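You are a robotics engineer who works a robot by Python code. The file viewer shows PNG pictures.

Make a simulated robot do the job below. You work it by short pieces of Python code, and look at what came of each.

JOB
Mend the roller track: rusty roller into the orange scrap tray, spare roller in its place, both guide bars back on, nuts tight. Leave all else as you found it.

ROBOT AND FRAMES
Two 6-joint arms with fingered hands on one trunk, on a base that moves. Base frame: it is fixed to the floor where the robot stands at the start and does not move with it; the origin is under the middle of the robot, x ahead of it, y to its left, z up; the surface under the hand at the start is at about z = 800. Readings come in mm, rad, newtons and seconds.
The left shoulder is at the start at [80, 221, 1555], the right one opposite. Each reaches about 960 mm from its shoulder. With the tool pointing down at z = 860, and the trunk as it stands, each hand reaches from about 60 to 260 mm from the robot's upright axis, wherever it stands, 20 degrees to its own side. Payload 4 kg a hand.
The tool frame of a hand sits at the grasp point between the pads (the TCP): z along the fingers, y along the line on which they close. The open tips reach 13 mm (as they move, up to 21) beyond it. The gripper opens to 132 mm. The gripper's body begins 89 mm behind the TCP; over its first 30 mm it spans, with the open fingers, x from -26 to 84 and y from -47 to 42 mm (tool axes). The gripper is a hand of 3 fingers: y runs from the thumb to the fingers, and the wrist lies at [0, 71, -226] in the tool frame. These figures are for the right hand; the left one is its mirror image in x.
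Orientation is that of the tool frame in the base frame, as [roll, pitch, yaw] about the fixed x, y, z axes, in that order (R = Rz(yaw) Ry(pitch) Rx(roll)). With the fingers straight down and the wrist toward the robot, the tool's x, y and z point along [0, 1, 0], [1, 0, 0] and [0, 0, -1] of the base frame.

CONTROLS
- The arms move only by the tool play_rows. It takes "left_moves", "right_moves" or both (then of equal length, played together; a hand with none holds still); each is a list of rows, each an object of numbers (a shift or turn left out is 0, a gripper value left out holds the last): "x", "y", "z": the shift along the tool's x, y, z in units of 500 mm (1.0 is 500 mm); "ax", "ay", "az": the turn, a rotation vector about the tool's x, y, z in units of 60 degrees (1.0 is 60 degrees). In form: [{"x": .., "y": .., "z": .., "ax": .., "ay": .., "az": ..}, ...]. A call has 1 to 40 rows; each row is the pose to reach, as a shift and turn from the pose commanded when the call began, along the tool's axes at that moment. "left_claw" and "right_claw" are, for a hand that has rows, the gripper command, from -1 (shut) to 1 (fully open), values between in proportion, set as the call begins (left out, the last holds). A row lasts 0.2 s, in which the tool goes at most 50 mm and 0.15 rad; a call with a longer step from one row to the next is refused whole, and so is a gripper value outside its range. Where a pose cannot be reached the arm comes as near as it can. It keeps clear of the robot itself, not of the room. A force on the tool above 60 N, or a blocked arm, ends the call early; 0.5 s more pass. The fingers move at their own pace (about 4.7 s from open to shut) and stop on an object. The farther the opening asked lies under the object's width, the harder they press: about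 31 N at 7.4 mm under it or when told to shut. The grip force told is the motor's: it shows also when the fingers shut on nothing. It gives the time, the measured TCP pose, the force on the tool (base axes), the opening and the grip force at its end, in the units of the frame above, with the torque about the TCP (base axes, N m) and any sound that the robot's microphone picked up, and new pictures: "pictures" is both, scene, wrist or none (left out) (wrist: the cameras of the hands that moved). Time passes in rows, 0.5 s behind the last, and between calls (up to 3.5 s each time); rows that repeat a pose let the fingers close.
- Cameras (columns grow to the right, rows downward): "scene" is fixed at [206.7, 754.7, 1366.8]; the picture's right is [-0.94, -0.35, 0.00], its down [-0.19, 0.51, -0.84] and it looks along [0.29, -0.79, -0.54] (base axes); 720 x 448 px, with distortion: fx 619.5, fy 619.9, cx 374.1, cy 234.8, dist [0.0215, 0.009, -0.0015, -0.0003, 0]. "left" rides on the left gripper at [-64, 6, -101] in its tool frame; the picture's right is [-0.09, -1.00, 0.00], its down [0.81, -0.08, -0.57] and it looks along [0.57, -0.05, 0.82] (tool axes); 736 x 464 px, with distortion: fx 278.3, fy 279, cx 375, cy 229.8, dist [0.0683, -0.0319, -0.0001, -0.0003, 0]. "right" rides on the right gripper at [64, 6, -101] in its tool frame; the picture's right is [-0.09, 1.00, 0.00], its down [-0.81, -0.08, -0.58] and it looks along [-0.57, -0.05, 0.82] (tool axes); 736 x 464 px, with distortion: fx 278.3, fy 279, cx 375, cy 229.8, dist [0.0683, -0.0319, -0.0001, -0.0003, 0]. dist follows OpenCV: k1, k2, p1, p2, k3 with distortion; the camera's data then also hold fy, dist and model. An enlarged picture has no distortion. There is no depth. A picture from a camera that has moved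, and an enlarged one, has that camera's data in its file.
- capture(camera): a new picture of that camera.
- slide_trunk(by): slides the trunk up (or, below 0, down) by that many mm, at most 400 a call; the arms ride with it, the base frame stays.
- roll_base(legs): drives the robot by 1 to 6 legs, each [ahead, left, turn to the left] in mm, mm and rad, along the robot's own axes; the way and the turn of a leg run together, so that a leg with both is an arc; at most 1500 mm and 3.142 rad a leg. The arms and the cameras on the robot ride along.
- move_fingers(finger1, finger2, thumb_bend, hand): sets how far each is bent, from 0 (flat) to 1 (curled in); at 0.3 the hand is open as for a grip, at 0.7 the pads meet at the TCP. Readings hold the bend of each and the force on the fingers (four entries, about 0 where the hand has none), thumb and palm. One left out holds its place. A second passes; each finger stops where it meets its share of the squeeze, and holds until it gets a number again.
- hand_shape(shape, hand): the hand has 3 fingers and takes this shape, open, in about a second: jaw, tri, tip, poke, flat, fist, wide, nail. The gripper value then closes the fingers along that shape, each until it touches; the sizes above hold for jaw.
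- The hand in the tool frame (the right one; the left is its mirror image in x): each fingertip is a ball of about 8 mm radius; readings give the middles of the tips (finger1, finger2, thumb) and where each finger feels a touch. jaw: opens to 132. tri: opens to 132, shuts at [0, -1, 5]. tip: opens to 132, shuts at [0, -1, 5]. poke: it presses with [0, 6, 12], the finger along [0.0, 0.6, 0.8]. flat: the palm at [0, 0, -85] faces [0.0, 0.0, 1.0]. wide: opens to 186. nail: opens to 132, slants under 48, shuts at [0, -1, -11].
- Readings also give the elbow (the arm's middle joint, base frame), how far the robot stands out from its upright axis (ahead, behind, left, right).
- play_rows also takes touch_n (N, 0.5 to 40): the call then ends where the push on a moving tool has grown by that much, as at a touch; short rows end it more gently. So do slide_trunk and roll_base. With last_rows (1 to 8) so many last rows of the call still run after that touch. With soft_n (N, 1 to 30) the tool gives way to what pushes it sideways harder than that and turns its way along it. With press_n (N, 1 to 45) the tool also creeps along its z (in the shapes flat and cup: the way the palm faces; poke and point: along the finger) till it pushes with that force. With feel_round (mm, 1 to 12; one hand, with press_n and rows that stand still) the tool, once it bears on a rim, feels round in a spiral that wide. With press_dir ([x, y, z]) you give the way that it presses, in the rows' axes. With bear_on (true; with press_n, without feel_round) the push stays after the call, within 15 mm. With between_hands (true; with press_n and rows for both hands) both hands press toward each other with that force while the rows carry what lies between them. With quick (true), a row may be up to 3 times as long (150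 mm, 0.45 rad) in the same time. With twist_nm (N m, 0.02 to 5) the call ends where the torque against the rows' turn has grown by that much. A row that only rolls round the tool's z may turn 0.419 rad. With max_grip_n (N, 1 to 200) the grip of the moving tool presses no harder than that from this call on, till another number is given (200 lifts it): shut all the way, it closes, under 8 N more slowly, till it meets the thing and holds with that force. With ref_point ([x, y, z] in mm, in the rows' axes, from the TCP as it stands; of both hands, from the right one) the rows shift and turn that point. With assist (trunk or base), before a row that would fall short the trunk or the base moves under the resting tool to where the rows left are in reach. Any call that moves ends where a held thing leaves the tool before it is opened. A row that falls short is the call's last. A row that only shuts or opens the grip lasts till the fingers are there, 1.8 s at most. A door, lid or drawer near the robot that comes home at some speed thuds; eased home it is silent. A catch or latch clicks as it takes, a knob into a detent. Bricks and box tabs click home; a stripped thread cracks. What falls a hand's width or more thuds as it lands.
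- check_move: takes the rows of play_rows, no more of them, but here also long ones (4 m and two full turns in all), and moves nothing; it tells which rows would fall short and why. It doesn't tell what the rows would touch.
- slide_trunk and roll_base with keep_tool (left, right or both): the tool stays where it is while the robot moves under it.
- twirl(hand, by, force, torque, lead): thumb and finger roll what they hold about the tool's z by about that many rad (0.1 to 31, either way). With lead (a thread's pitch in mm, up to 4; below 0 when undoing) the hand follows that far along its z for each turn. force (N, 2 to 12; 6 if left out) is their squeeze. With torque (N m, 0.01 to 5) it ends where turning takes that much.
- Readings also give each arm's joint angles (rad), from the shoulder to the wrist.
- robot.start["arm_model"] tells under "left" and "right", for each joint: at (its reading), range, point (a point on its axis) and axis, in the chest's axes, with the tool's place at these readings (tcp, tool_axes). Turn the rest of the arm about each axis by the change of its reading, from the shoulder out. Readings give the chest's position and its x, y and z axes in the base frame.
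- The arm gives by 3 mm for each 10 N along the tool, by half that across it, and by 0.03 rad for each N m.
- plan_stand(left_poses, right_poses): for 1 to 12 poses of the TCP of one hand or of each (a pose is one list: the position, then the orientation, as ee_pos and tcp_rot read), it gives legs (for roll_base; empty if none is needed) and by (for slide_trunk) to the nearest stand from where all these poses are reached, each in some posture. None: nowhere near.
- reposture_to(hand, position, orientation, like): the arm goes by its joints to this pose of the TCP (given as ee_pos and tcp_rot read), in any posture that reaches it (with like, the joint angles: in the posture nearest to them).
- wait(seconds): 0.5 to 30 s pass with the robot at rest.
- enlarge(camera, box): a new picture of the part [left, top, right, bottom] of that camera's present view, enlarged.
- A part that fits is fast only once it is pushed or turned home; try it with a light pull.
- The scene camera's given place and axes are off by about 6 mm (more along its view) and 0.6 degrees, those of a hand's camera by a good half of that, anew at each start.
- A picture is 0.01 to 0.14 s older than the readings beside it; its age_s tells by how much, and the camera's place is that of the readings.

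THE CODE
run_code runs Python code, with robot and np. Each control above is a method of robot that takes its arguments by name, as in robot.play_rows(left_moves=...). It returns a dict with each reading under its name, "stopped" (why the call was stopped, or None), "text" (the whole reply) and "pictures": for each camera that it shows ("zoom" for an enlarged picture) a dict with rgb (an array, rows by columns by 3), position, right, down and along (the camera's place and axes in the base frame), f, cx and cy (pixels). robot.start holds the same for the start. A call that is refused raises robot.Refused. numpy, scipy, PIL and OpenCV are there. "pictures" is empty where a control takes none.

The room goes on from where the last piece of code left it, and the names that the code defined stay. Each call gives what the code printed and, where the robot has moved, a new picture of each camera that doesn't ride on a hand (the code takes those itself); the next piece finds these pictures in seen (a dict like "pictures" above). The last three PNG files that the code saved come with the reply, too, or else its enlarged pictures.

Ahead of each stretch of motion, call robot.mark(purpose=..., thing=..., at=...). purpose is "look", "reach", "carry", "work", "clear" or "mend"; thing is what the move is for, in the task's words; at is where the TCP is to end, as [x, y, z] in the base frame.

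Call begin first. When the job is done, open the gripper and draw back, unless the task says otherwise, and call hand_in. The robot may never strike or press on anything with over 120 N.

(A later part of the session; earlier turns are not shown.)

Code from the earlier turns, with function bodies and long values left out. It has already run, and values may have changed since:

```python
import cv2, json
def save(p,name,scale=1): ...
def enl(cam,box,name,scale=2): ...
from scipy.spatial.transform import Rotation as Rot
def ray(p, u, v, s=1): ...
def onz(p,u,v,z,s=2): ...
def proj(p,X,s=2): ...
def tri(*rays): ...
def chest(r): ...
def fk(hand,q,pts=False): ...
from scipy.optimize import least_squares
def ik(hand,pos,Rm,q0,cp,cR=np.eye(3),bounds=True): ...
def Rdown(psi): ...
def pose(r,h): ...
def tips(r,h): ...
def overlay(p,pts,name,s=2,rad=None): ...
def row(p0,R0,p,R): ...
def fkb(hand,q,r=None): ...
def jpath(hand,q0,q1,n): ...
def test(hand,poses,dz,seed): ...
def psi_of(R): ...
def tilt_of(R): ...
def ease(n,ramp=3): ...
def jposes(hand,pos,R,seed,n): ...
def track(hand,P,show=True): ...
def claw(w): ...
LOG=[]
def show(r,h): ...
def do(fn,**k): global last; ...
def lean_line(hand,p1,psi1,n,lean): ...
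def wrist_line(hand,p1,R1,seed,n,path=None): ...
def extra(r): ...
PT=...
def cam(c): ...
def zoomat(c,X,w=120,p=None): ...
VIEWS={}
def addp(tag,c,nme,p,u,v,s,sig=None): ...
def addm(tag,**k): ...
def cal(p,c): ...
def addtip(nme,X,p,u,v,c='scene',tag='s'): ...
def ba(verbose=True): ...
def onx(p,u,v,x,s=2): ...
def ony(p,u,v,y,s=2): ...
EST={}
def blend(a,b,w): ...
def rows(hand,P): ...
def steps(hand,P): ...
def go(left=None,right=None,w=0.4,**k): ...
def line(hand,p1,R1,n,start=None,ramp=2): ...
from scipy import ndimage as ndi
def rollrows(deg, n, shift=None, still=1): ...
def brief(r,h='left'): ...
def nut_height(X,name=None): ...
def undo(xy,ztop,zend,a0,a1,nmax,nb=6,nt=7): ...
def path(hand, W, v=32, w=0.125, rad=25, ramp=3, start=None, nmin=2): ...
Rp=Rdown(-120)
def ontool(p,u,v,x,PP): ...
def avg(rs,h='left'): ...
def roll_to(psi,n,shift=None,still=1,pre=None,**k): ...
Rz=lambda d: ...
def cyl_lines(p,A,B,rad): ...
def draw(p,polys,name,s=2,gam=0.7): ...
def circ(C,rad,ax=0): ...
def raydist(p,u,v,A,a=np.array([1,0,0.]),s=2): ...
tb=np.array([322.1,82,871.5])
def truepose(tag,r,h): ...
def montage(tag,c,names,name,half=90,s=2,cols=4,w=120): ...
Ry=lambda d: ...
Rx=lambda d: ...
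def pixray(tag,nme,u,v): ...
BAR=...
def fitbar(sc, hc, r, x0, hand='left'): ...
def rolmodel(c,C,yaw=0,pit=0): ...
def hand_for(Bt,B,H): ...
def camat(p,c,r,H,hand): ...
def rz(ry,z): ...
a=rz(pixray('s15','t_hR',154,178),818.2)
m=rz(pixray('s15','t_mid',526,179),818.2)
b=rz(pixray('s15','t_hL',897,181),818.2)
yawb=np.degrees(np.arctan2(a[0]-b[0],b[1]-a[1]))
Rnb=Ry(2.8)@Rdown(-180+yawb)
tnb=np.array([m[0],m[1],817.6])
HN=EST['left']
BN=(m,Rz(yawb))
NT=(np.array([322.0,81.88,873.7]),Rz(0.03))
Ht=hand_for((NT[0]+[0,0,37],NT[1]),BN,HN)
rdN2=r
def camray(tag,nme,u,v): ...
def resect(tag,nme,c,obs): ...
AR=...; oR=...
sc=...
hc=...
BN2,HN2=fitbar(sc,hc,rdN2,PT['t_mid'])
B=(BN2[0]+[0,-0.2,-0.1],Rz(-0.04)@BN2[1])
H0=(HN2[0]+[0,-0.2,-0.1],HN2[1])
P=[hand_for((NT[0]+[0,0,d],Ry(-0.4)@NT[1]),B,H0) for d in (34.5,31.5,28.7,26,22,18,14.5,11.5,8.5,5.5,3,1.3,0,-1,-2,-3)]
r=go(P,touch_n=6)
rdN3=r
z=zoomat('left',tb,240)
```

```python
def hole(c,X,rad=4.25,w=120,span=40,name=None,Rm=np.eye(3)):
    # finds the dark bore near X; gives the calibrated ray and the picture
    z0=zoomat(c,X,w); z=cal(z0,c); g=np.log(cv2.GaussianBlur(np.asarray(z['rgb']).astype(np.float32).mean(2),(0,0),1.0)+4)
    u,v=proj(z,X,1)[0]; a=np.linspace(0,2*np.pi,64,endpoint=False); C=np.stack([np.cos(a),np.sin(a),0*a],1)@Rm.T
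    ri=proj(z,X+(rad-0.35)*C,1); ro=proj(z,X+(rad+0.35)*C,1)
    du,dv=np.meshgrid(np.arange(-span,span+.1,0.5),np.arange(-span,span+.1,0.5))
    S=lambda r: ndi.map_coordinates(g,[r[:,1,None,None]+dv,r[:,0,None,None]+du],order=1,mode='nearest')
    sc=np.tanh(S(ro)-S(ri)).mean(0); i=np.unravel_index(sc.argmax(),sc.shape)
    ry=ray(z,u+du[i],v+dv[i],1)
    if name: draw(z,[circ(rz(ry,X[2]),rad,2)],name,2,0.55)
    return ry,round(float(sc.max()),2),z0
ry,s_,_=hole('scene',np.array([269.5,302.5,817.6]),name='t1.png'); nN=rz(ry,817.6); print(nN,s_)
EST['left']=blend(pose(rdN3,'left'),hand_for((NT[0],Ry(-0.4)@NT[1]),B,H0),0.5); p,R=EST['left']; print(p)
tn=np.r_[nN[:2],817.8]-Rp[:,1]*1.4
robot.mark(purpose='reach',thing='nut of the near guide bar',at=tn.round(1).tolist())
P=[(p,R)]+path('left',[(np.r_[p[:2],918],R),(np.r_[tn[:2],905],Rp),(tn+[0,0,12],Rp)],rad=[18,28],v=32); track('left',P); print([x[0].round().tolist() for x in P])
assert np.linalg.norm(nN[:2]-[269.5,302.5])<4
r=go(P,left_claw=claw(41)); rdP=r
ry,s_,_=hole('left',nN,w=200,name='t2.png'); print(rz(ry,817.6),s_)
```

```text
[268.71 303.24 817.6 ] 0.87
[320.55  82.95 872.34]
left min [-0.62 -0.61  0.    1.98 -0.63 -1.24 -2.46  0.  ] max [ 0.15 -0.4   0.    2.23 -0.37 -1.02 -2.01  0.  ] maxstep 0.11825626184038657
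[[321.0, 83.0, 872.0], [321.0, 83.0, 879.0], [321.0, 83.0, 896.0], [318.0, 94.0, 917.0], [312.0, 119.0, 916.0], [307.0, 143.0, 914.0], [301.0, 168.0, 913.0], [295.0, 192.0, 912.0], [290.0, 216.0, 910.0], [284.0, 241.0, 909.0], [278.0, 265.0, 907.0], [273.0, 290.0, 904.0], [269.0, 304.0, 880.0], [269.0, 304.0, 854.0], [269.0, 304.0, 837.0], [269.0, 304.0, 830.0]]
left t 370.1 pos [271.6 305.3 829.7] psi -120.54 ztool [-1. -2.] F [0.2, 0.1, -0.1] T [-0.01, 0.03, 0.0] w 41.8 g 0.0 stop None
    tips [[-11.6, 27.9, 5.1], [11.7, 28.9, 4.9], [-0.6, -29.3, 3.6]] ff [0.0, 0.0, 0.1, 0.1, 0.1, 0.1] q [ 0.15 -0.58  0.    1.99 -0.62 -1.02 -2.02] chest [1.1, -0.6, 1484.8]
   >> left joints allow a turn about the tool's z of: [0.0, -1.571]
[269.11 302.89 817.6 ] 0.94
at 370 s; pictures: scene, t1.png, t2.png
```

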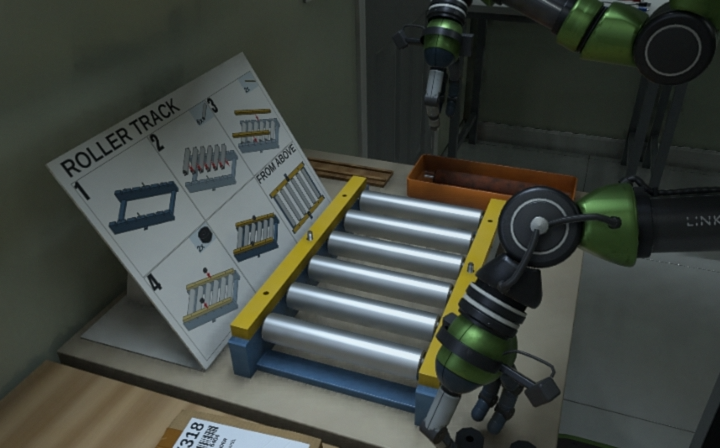

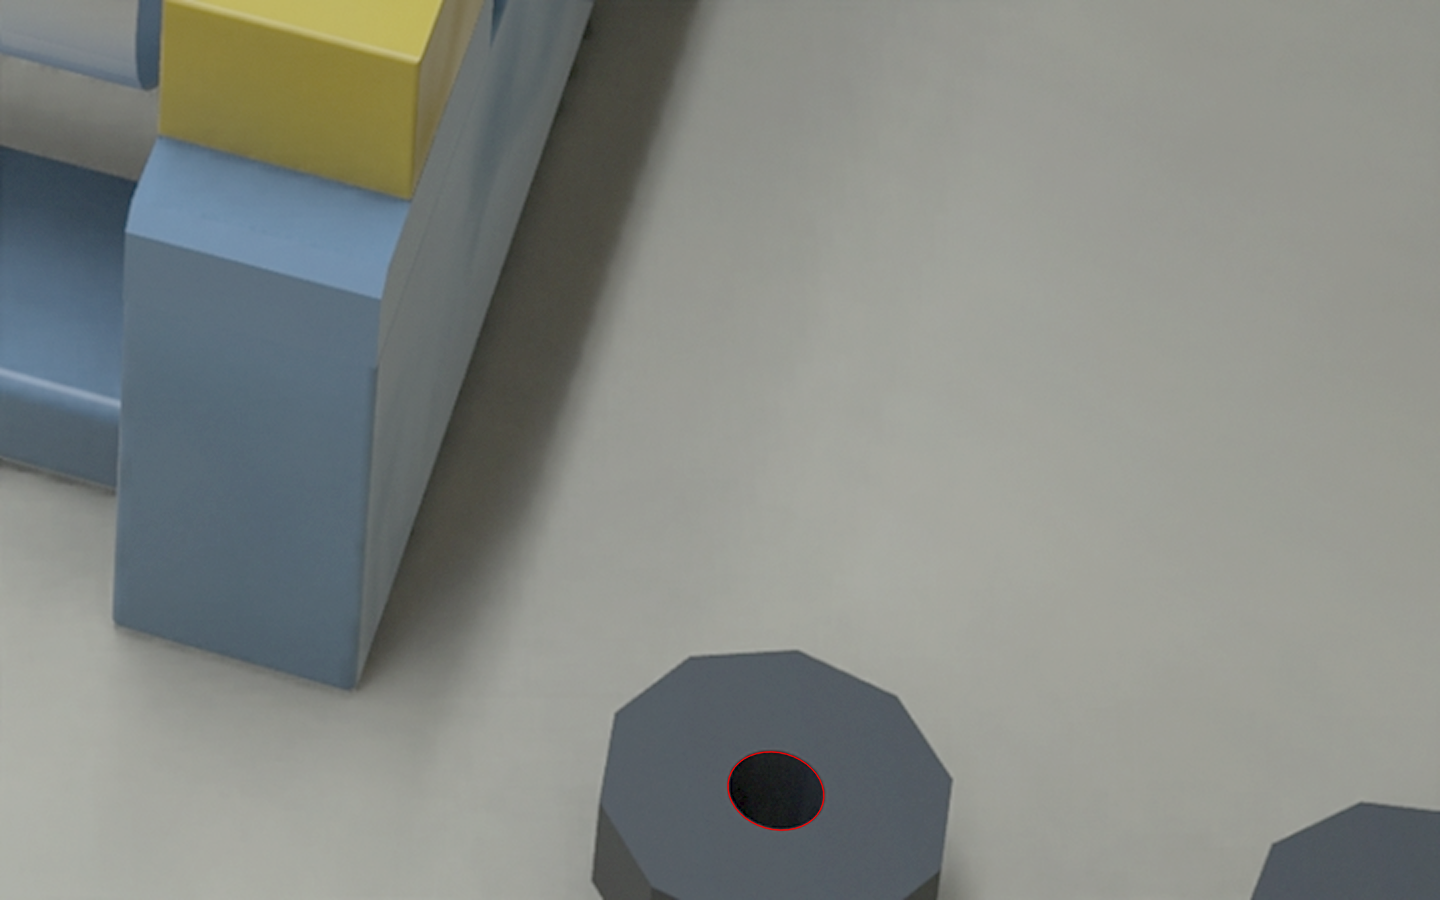

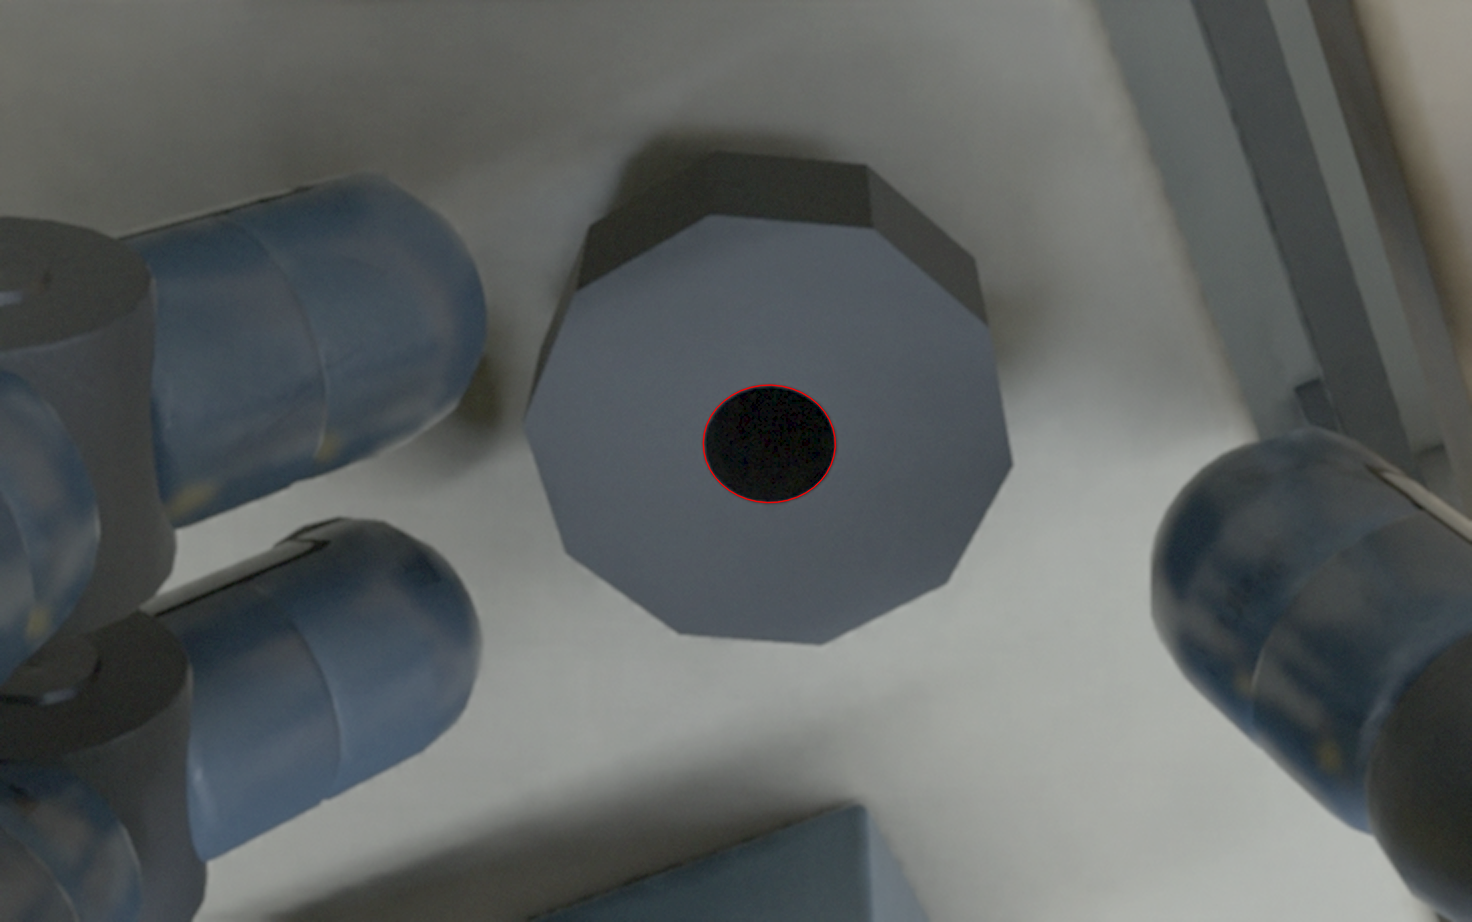

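```python
EST['left']=(np.array([271.1,305.6,829.7]),EST['left'][1])
r=go([(np.r_[tn[:2],z],Rp) for z in (825,821,818.8,817.8)],touch_n=3,w=0.15)
r=go([EST['left']]*2,left_claw=-1,max_grip_n=9,w=0.1); assert 20<r['left_gripper_width']<28
Rn=Rdown(-118); SN=PT['studN'].copy(); tsn=np.r_[SN[:2],907.5]-Rn[:,1]*1.6
robot.mark(purpose='carry',thing='nut of the near guide bar',at=[round(tsn[0],1),round(tsn[1],1),896.5])
p,R=EST['left']
P=path('left',[(np.r_[p[:2],908],R),(tsn+[0,0,9],Rn),(tsn,Rn)],rad=[28,8],v=30); track('left',P)
r=go(P); rdQ=r
X=np.r_[SN[:2],907.3]
r_s,s1,zs=hole('scene',X,name='t1.png'); r_l,s2,zl=hole('left',X,w=200,span=60,name='t2.png'); r_r,s3,zr=hole('right',X,name='t3.png')
print(s1,s2,s3,tri(r_s,r_l),tri(r_s,r_r))
```

```text
left t 371.6 pos [269.6 303.8 819.6] psi -120.02 ztool [-3. -1.] F [0.2, 0.1, -0.8] T [-0.02, 0.01, -0.02] w 41.8 g 0.3 stop None
    tips [[-11.6, 27.9, 5.1], [11.7, 28.9, 4.9], [-0.6, -29.3, 3.6]] ff [0.0, 0.0, 0.1, 0.1, 0.0, 0.0] q [ 0.15 -0.58  0.    1.95 -0.64 -1.   -1.99] chest [1.0, -0.6, 1484.8]
   >> left joints allow a turn about the tool's z of: [0.175, -1.571]
left t 373.1 pos [269.6 303.4 819.1] psi -120.02 ztool [-3. -1.] F [0.6, 0.4, -0.9] T [0.01, 0.0, 0.02] w 24.9 g 9.3 stop None
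    tips [[-12.4, 19.5, 4.5], [12.4, 19.3, 4.8], [0.3, -21.5, 3.2]] ff [3.6, 4.4, 0.0, 0.0, 8.2, 0.0] q [ 0.14 -0.58  0.    1.95 -0.64 -1.   -1.98] chest [1.1, -0.5, 1484.8]
   >> left_mean force: [-0.09, -0.27, 0.16]
   >> left_touch: [[-7.8, 13.2, 5.0], [7.8, 13.7, 5.5], [-0.1, -13.5, 3.5]]
   >> right_mean force: [-0.08, 0.04, 0.14]
   >> left joints allow a turn about the tool's z of: [0.175, -1.571]
left min [-0.75 -0.61  0.    1.96 -0.71 -1.88 -2.11  0.  ] max [ 0.15 -0.24  0.    2.22 -0.58 -1.01 -1.48  0.  ] maxstep 0.15758935946095787
left t 376.4 pos [323.1  82.7 908.1] psi -117.79 ztool [-0.  8.] F [0.6, 0.2, 0.3] T [0.01, -0.03, -0.02] w 23.9 g 8.3 stop None
    tips [[-12.4, 19.5, 4.5], [12.4, 19.3, 4.8], [0.3, -21.5, 3.2]] ff [3.9, 4.1, 0.0, 0.1, 8.3, 0.0] q [-0.77 -0.24  0.    1.99 -0.71 -1.89 -1.47] chest [1.6, -0.8, 1484.8]
   >> left_touch: [[-8.1, 14.2, 4.7], [8.1, 13.9, 4.4], [0.1, -14.0, 3.7]]
   >> left joints allow a turn about the tool's z of: [1.396, -0.175]
0.57 0.92 0.82 (array([322.98,  83.02, 907.33]), [0.3, 0.3]) (array([322.82,  80.89, 905.82]), [0.3, 0.3])
at 376 s; pictures: scene, t1.png, t2.png, t3.png
```

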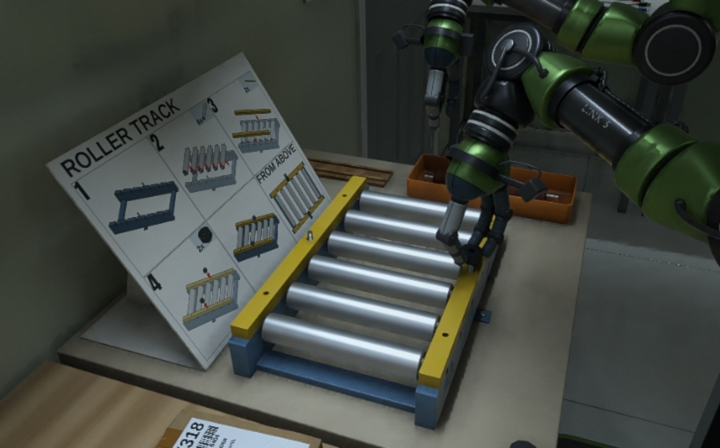

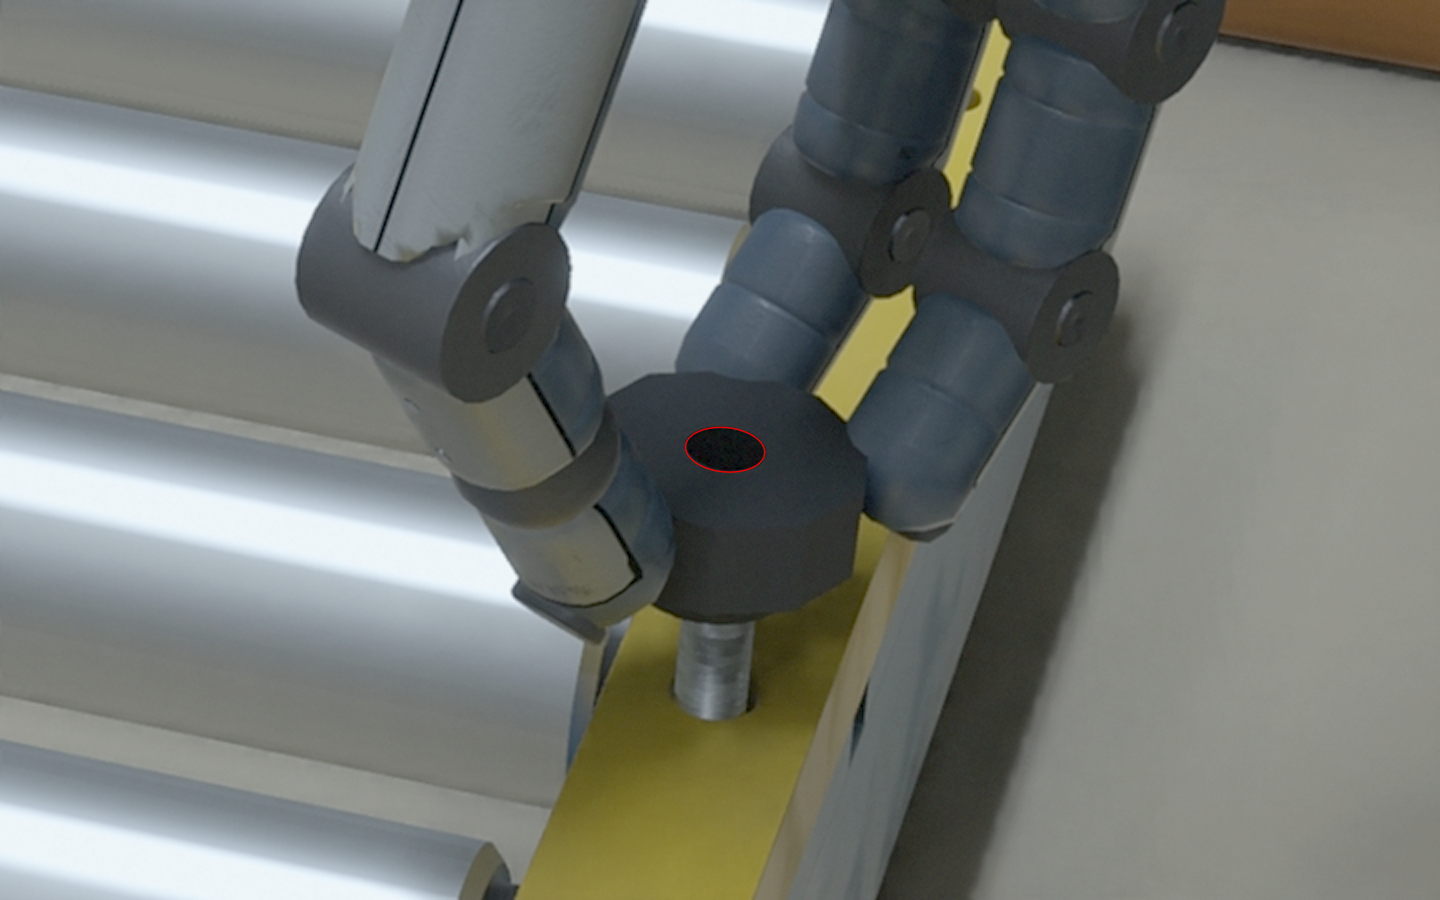

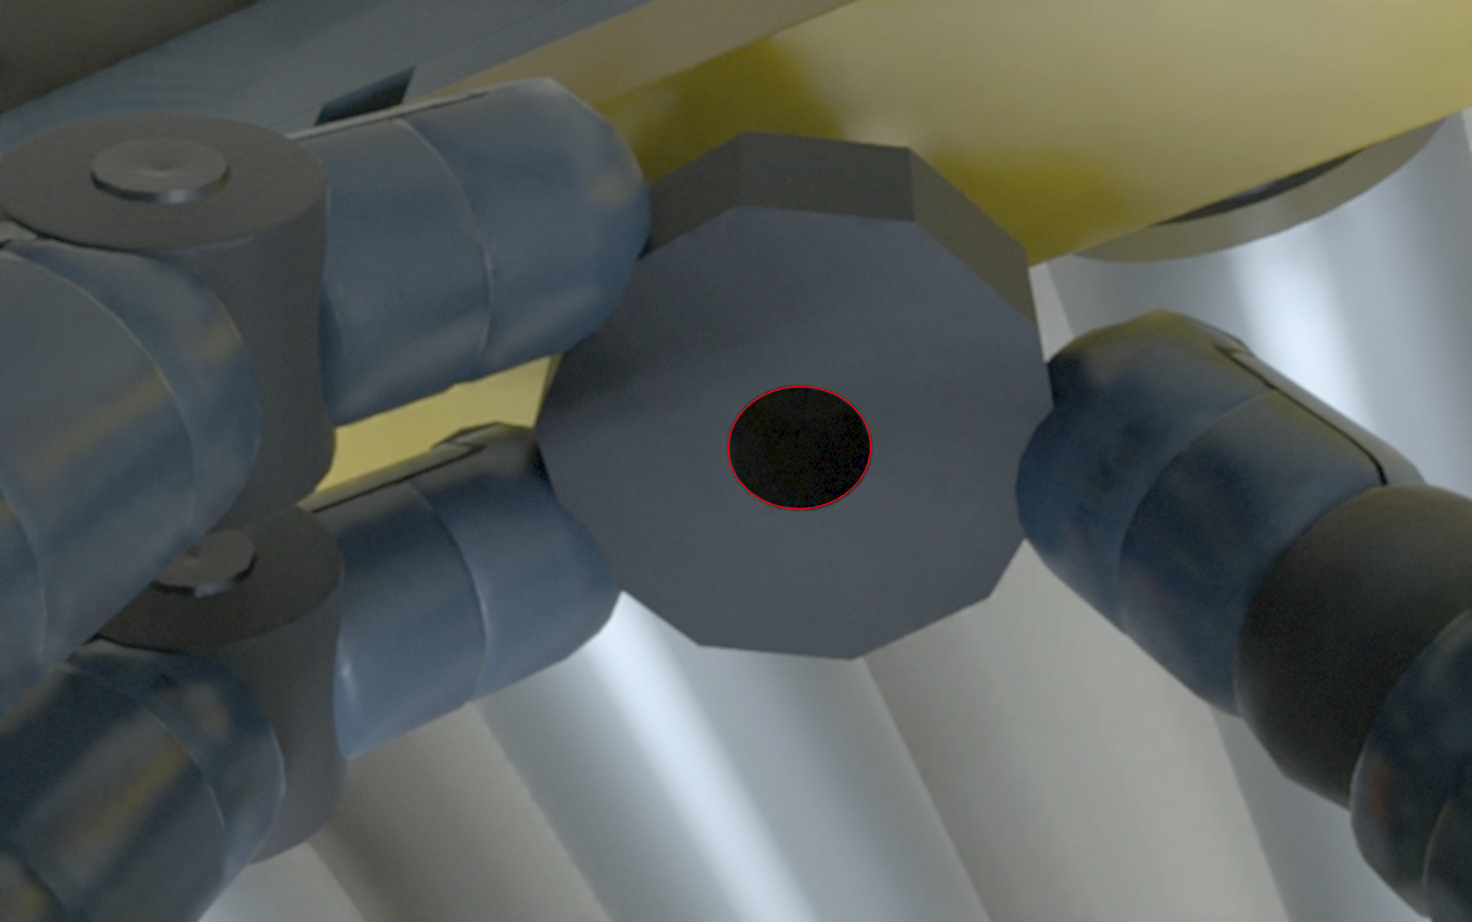

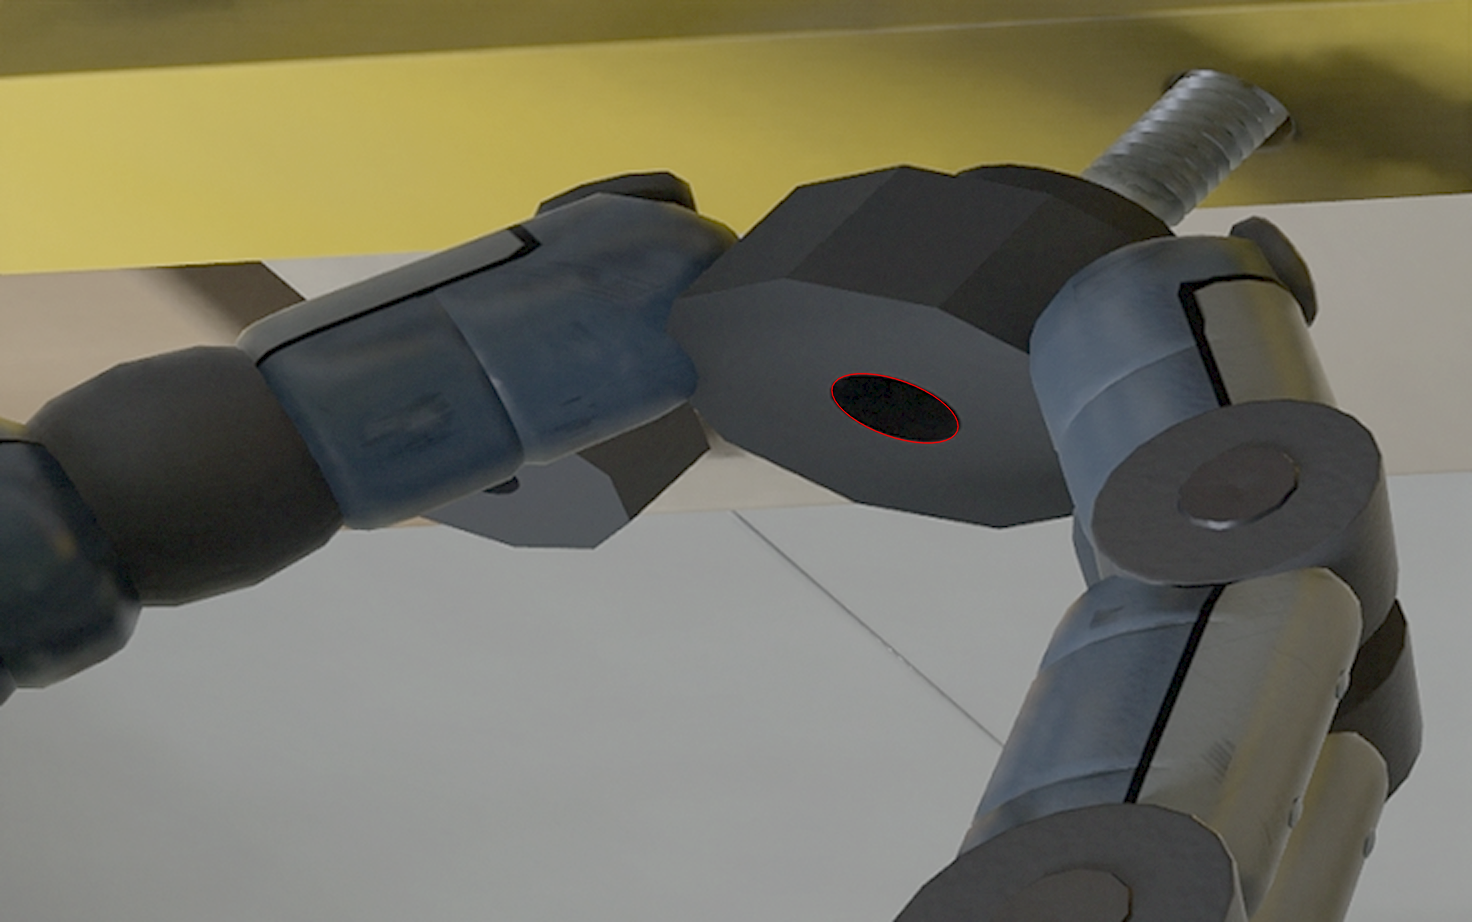

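```python
def dcam(z,u,v,s=2):
    u=(u+.5)/s-.5; v=(v+.5)/s-.5; d=np.array([(u-z['cx'])/z['f'],(v-z['cy'])/z['f'],1]); return d/np.linalg.norm(d)
rr=(oR,AR@dcam(zr,895,408)); Xn,e=tri(r_s,rr); print(Xn,e)
def nutfit(top,bot,ctr,X0):
    # rays of one camera; gives centre and axis
    o=ctr[0]; C=rz(ctr,X0[2]); ang=lambda ry,z: np.arctan2(*(rz(ry,z)-C)[[1,0]])
    at=[ang(x,X0[2]) for x in top]; ab=[ang(x,X0[2]-11) for x in bot]; a0=np.angle(np.mean(np.exp(10j*np.array(at))))/10
    q=lambda a: a0+np.round((a-a0)/(np.pi/5))*np.pi/5
    def res(x):
        Rm=Rot.from_rotvec(x[3:6]).as_matrix(); out=[]
        M=[(ry,[x[6]*np.cos(q(a)),x[6]*np.sin(q(a)),0]) for ry,a in zip(top,at)]+[(ry,[x[6]*np.cos(q(a)),x[6]*np.sin(q(a)),-x[7]]) for ry,a in zip(bot,ab)]+[(ctr,[0,0,0])]
        for (o,d),m in M: out+=list(np.cross(x[:3]+Rm@m-o,d)/0.08)
        return np.r_[out,(x[6]-16)/0.02,(x[7]-11)/0.1]
    s=least_squares(res,np.r_[C,0,0,0,16,11]); ax=Rot.from_rotvec(s.x[3:6]).apply([0,0,1])
    print('centre',s.x[:3],'axis tilt deg',np.degrees(ax[:2]),s.x[6:],'cost',round(2*s.cost,1)); return s.x[:3],ax
c=cal(zl,'left')
nutfit([ray(c,*x,2) for x in[(735,207),(915,220),(1036,323),(989,597),(857,658),(700,645),(537,428)]],[ray(c,*x,2) for x in[(742,132),(909,148),(1023,246)]],r_l,Xn)
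f=lambda x:(oR,AR@dcam(zr,*x))
nutfit([f(x) for x in[(676,298),(787,278),(941,308),(999,527),(859,502),(730,444)]],[f(x) for x in[(797,187),(906,166),(1052,197)]],rr,Xn)
print('bar hole by right cam',rz(f((1228,110)),873.7))
```

```text
[323.08  82.03 906.24] [0.2, 0.2]
centre [324.04  82.72 906.11] axis tilt deg [-1.77 -1.21] [16. 11.] cost 39.4
centre [322.05  83.74 905.09] axis tilt deg [-1.33 -1.8 ] [16.   10.99] cost 40.9
bar hole by right cam [321.98  82.14 873.7 ]
at 376 s; pictures: none, as the robot has not moved
```

```python
ax=np.r_[np.radians([-1.5,-1.4]),1]; ax/=np.linalg.norm(ax); Rnut=Rot.from_rotvec(np.cross([0,0,1],ax)).as_matrix()
H0=EST['left']; Bn=(Xn,Rnut); print(H0[0])
P=[hand_for((np.r_[SN[:2],z],np.eye(3)),Bn,H0) for z in (905,903.5,902,900,898.3,897,896,895,894,893)]
r=go(P,touch_n=3.5)
X=np.r_[SN[:2],896.5]
r_s,s1,zs=hole('scene',X,name='t1.png'); r_r,s3,zr=hole('right',X,name='t3.png')
def rfix(ry,z):
    q=cal(z,'right'); A=np.stack([q['right'],q['down'],q['along']],1); return oR,AR@np.linalg.solve(A,ry[1])
print(s1,s3,tri(r_s,rfix(r_r,zr)))
```

```text
[322.89  83.04 907.74]
left t 379.1 pos [321.6  83.1 897.5] psi -117.77 ztool [-26. -23.] F [-0.4, 0.2, 0.2] T [0.02, -0.03, -0.01] w 24.4 g 9.0 stop stopped in row 10 (left hand): the force on the tool changed by as much as was asked; the commanded pose now lies on the row's line, as far along as the tool got
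    tips [[-12.4, 19.5, 4.5], [12.2, 17.6, 5.2], [0.3, -21.5, 3.2]] ff [4.1, 4.0, 0.0, 0.0, 9.6, 0.1] q [-0.74 -0.24  0.    1.97 -0.67 -1.86 -1.47] chest [1.8, -0.6, 1484.8]
   >> left_touch: [[-7.9, 13.8, 5.9], [8.0, 13.2, 5.2], [0.3, -15.2, 3.5]]
   >> left joints allow a turn about the tool's z of: [1.396, -0.175]
   >> stopped in row 10 (left hand): the force on the tool changed by as much as was asked; the commanded pose now lies on the row's line, as far along as the tool got
0.57 0.83 (array([322.02,  81.94, 895.81]), [0.1, 0.1])
at 379 s; pictures: scene, t1.png, t3.png
```

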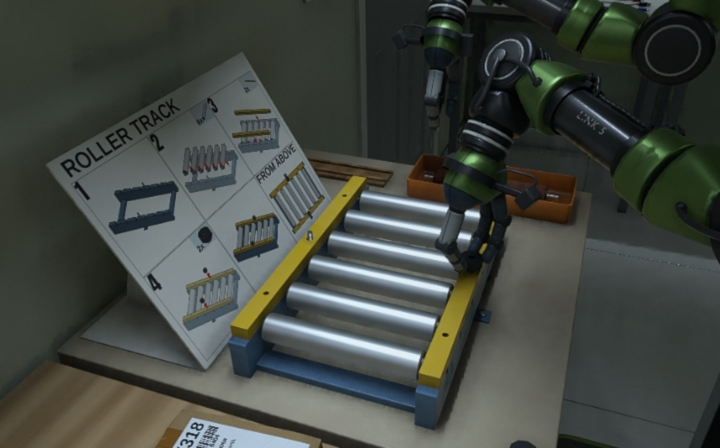

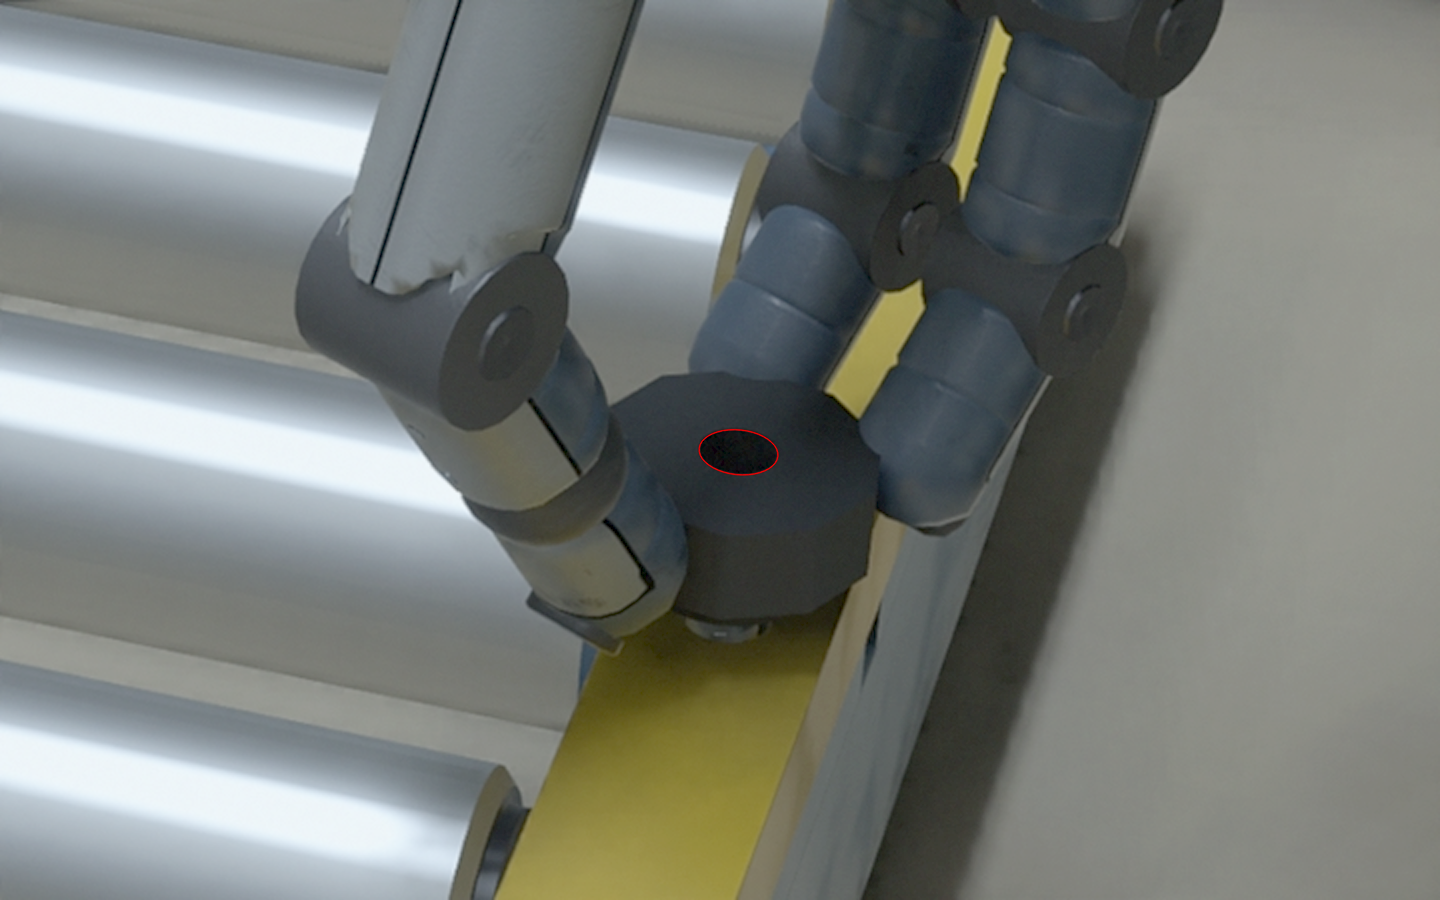

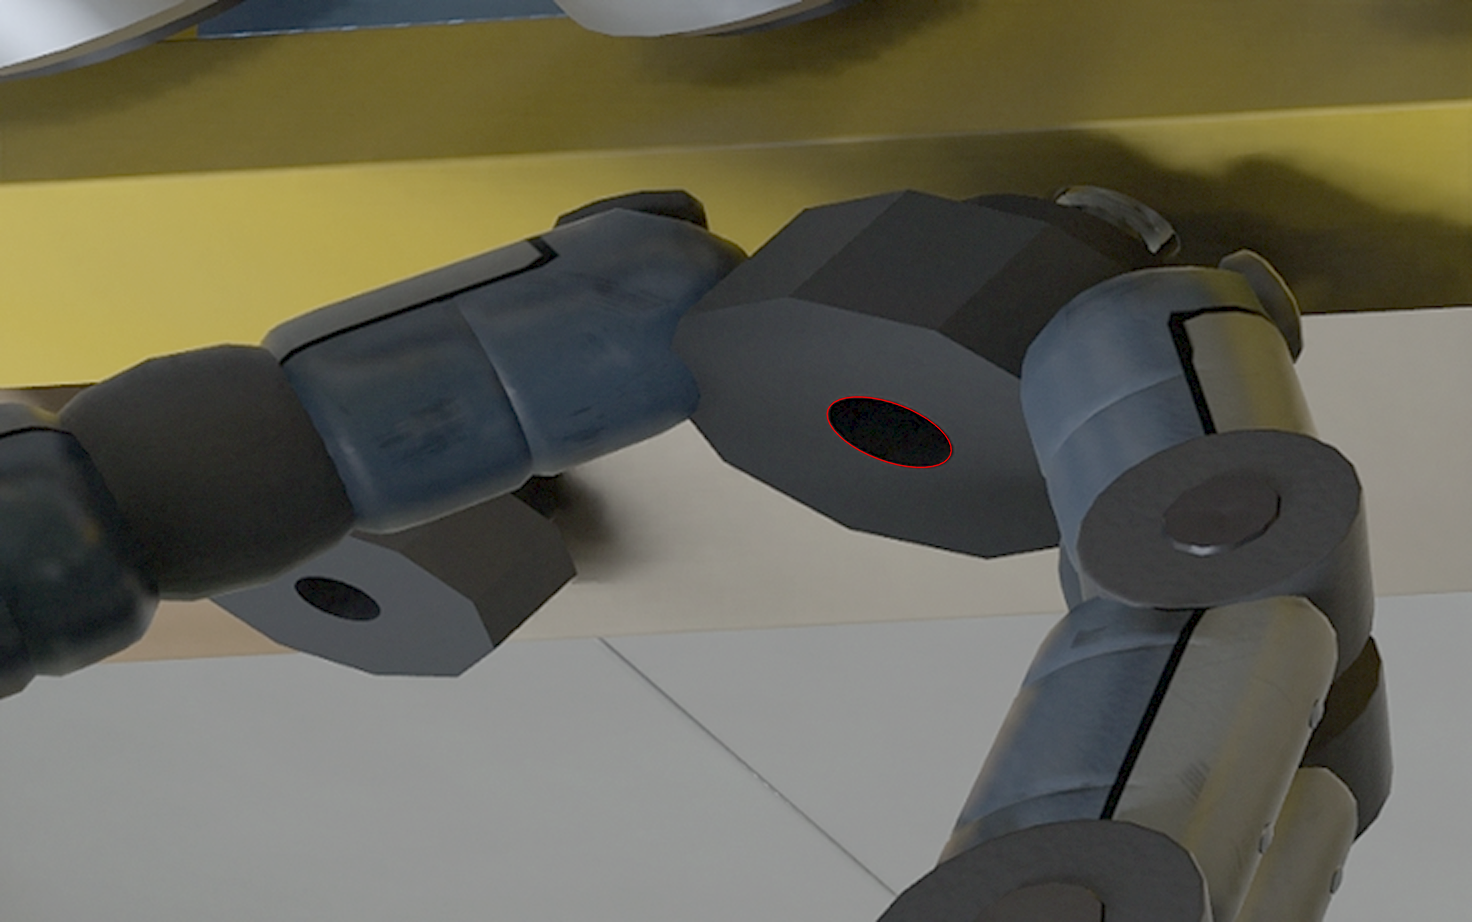

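```python
print(PT['nutN'],PT['nutF'])
robot.mark(purpose='work',thing='nut of the near guide bar',at=[322,82,891.3])
Hc=hand_for((np.r_[SN[:2],895.8],np.eye(3)),Bn,H0); EST['left']=Hc; Bc=(np.r_[SN[:2],895.8],np.eye(3))
P=[hand_for((np.r_[SN[:2],895.8-min(1,3*t)*0.9-0.3*t],Rz(-80*t)),Bc,Hc) for t in ease(12,2)]
r=go(P,twist_nm=0.15,w=0.2); print(nut_height(np.r_[SN[:2],895.6]))
assert not r['stopped']
P=[EST['left']]+line('left',np.r_[SN[:2]+[0.3,0.3],896.2],Rdown(-110),13)
r=go(P,left_claw=claw(41),w=0.3); print(nut_height(np.r_[SN[:2],895.6],'t1.png'))
def stroke(xy,ztop,a0,a1,nb=6,nt=7,push=0.0,grip=9,tw=0.12,back=True):
    r=roll_to(a1,nt,shift=[0,0,-push] if push else None,left_claw=-1,max_grip_n=grip,twist_nm=tw)
    nz,a=nut_height(np.r_[xy,ztop-0.3],'t2.png'); print(nz,a,'|',brief(r))
    if 'sound' in r['text'] or 'heard' in r['text']: extra(r)
    if r['stopped'] or not back: return nz[2],r
    pm=np.mean([pose(x,'left')[0] for x in LOG[-2:]],0)
    sh=0.35*(np.r_[xy,nz[2]+0.5]-pm)+[0,0,-1.25*abs(a1-a0)/360+push]
    roll_to(a0,nb,shift=sh,left_claw=claw(41)); return nz[2],r
zt=895.6
for i in range(2):
    zt,r=stroke(SN[:2],zt,-110,-202,push=0.7)
    if r['stopped']: break
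```

```text
[322.    81.86 890.79] [556.32  81.38 890.87]
left t 382.1 pos [322.5  81.  897.6] psi 161.85 ztool [-24.  21.] F [-4.4, 0.5, 3.8] T [0.04, 0.01, 0.04] w 23.7 g 8.7 stop None
    tips [[-12.4, 19.5, 4.5], [12.0, 19.0, 6.1], [-0.2, -21.1, 4.1]] ff [4.9, 6.1, 0.0, 0.1, 7.3, 0.1] q [-0.59 -0.44  0.    2.11 -0.21 -1.03 -2.82] chest [0.8, 0.2, 1484.1]
   >> left_touch: [[-8.0, 14.3, 5.4], [8.0, 13.9, 4.9], [0.2, -14.3, 3.6]]
   >> left joints allow a turn about the tool's z of: [0.0, -1.571]
(array([322.13,  81.85, 895.58]), 0.8)
left t 386.7 pos [323.6  82.1 896. ] psi -109.94 ztool [1. 1.] F [-0.7, -0.2, 0.2] T [0.06, 0.0, 0.01] w 41.8 g 0.2 stop None
    tips [[-11.7, 28.2, 5.7], [12.1, 28.9, 5.0], [0.4, -28.7, 3.7]] ff [0.1, 0.0, 0.1, 0.1, 0.1, 0.1] q [-0.76 -0.22  0.    1.93 -0.69 -1.94 -1.34] chest [3.4, 0.6, 1484.8]
   >> left joints allow a turn about the tool's z of: [1.571, 0.0]
(array([322.34,  81.85, 895.53]), 0.62)
[322.02  81.85 895.31] 0.8 | 390s [322.5  81.1 894.4] psi 158.1 F [-4.8 -3.2  1.1] T [-0.02  0.05  0.  ] w 25.0 g 9.1 
[322.23  81.85 894.83] 0.8 | 396s [322.5  81.6 893.9] psi 158.0 F [-1.8 -3.4  0.3] T [-0.03  0.    0.01] w 20.6 g 8.8
at 399 s; pictures: scene, t1.png, t2.png
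```

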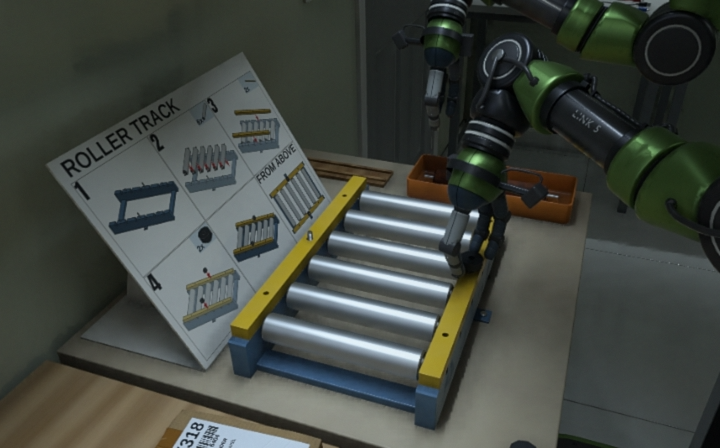

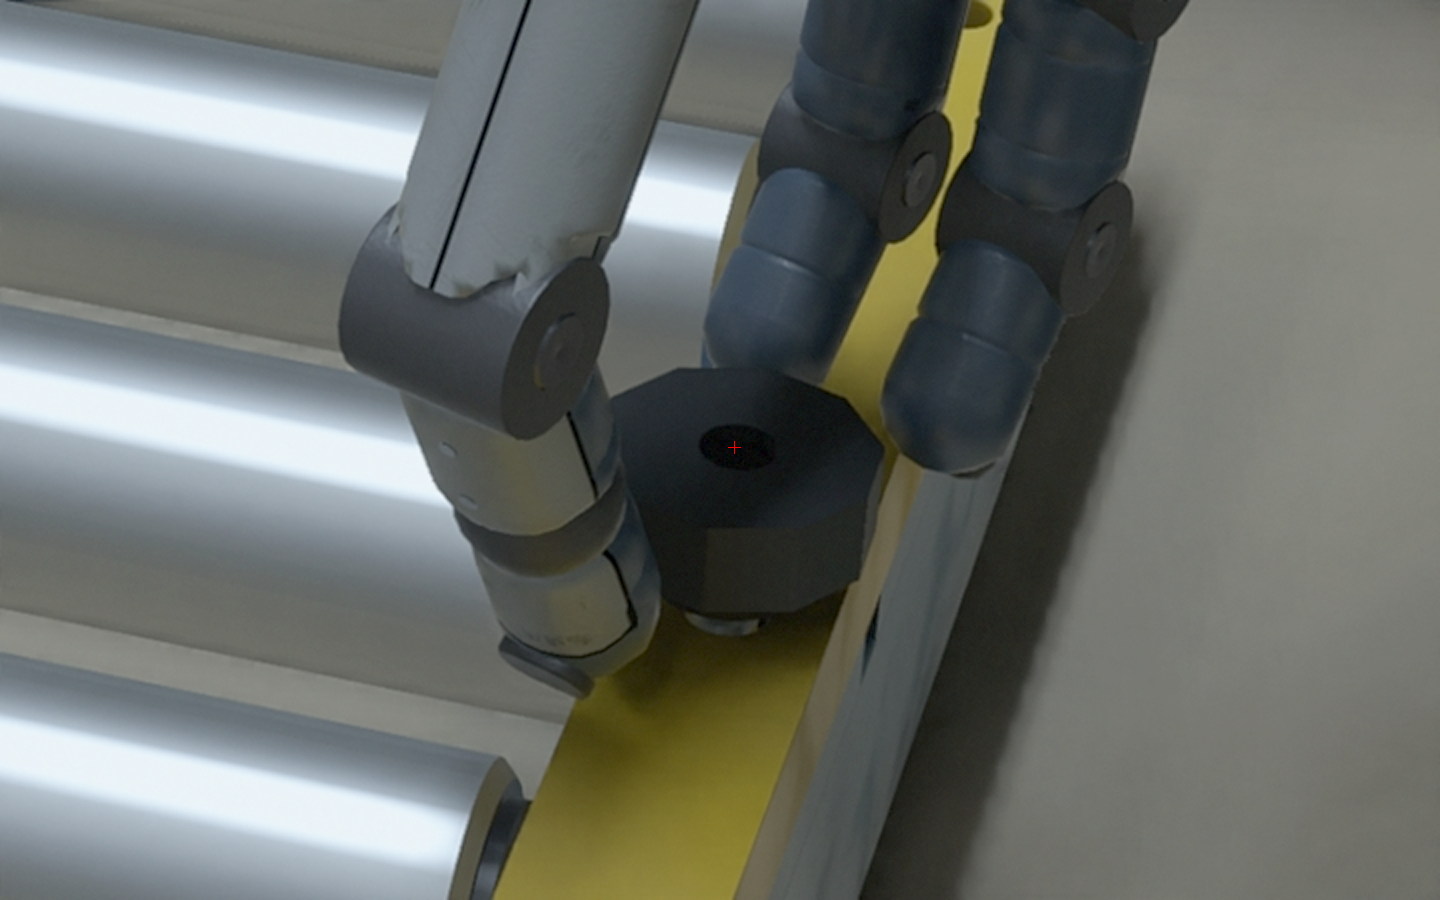

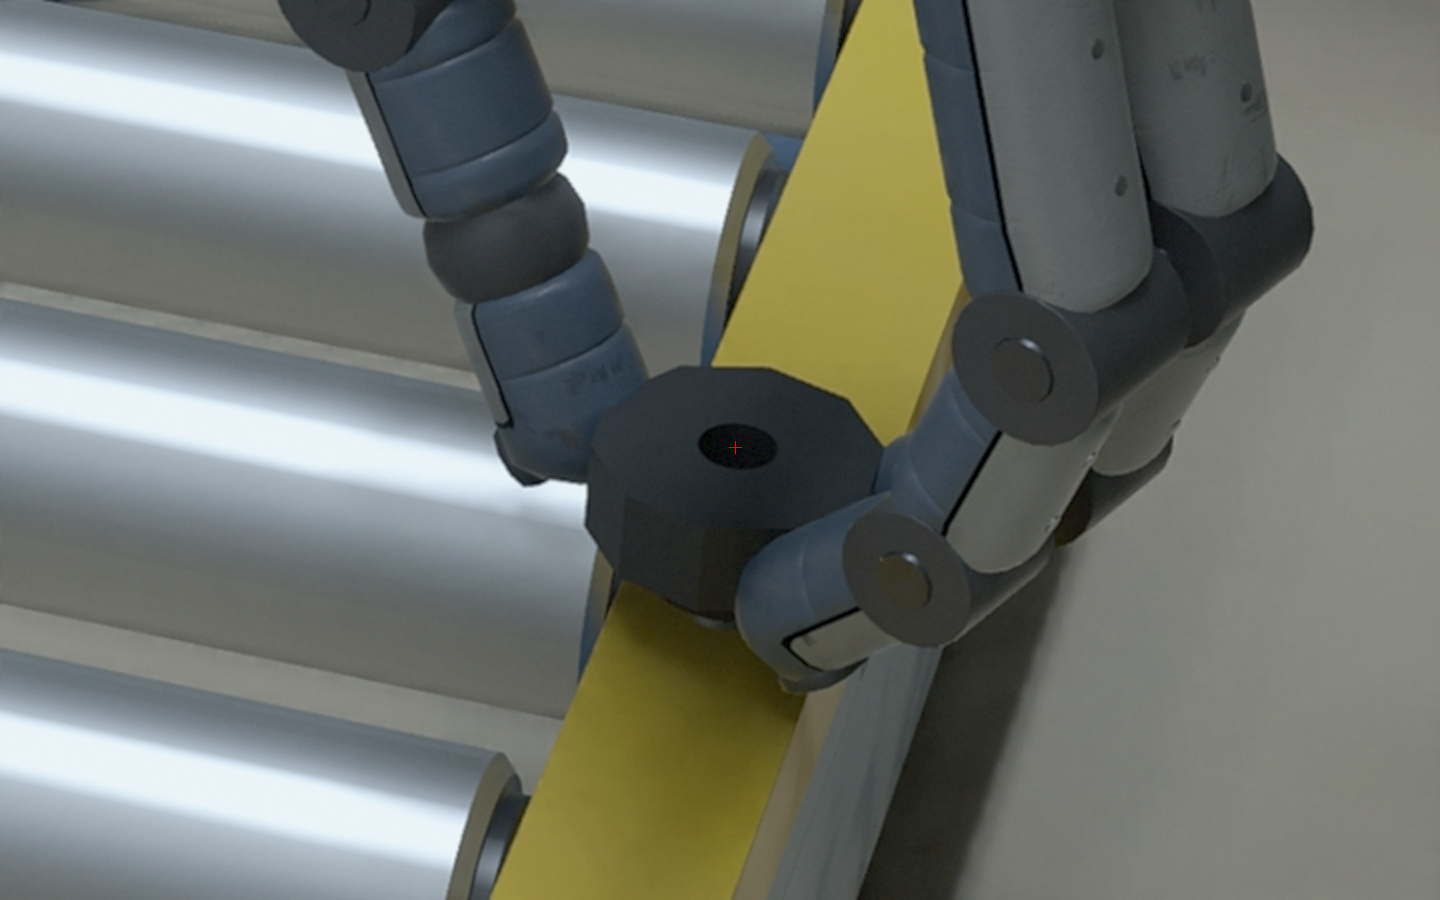

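```python
zs_=[zt]
for i in range(12):
    z1,r=stroke(SN[:2],zt,-110,-202,tw=0.15); zt=0.5*z1+0.5*(zt-0.32); zs_.append(z1)
    if r['stopped'] or zt<891.45 or (len(zs_)>3 and zs_[-4]-zs_[-1]<0.4): break
print(zt)
```

```text
[322.02  81.85 894.61] 0.8 | 402s [322.2  80.7 896.8] psi 157.9 F [-1.6 -2.1  0.9] T [-0.02  0.03  0.05] w 23.0 g 9.1 
[322.03  81.85 894.4 ] 0.8 | 408s [322.3  81.8 894. ] psi 158.1 F [ 1.3 -2.6 -0.4] T [ 0.01 -0.01  0.02] w 23.6 g 8.8 
[322.07  81.85 894.02] 0.8 | 414s [322.2  81.5 894.5] psi 157.6 F [-1.9 -1.5  0.2] T [0.03 0.02 0.03] w 24.4 g 8.3 
[322.13  81.85 893.69] 0.8 | 420s [323.6  80.3 893.9] psi 158.3 F [ 0.7 -1.5  0.4] T [-0.02  0.03  0.02] w 22.4 g 9.0 
[322.24  81.85 893.41] 0.8 | 426s [322.2  82.7 893.9] psi 158.2 F [ 1.9 -2.4 -0.1] T [0.03 0.02 0.04] w 24.0 g 9.3 
[321.85  81.85 893.14] 0.8 | 432s [322.3  81.4 894.5] psi 157.9 F [-0.6 -2.2 -0.2] T [0.02 0.01 0.06] w 22.7 g 9.1 
[322.13  81.85 892.79] 0.8 | 438s [322.7  81.8 891.8] psi 158.2 F [-0.9 -2.5  0.1] T [-0.03 -0.03  0.06] w 24.0 g 9.1 
[321.85  81.85 892.47] 0.8 | 444s [321.6  82.3 892.4] psi 158.0 F [ 0.5 -1.2 -0.3] T [0.01 0.02 0.02] w 22.1 g 9.5 
[322.01  81.85 892.05] 0.8 | 450s [322.4  82.8 891.8] psi 158.0 F [ 1.5 -0.9 -0.3] T [ 0.03 -0.04  0.04] w 24.1 g 8.9 
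[322.13  81.85 891.78] 0.8 | 456s [322.9  82.  893.1] psi 158.1 F [ 1.5 -1.4 -0.7] T [ 0.01 -0.01  0.02] w 22.1 g 9.0 
[321.91  81.85 891.51] 0.79 | 462s [322.1  81.4 891.6] psi 158.0 F [-0.3  0.7 -0.3] T [0.03 0.01 0.03] w 24.9 g 8.9 
[321.96  81.85 891.14] 0.8 | 469s [322.6  81.5 890.3] psi 158.0 F [ 1.1 -1.1 -0.7] T [ 0.01 -0.01  0.03] w 23.4 g 8.3 
891.1530097405923
at 472 s; pictures: scene, t2.png
```

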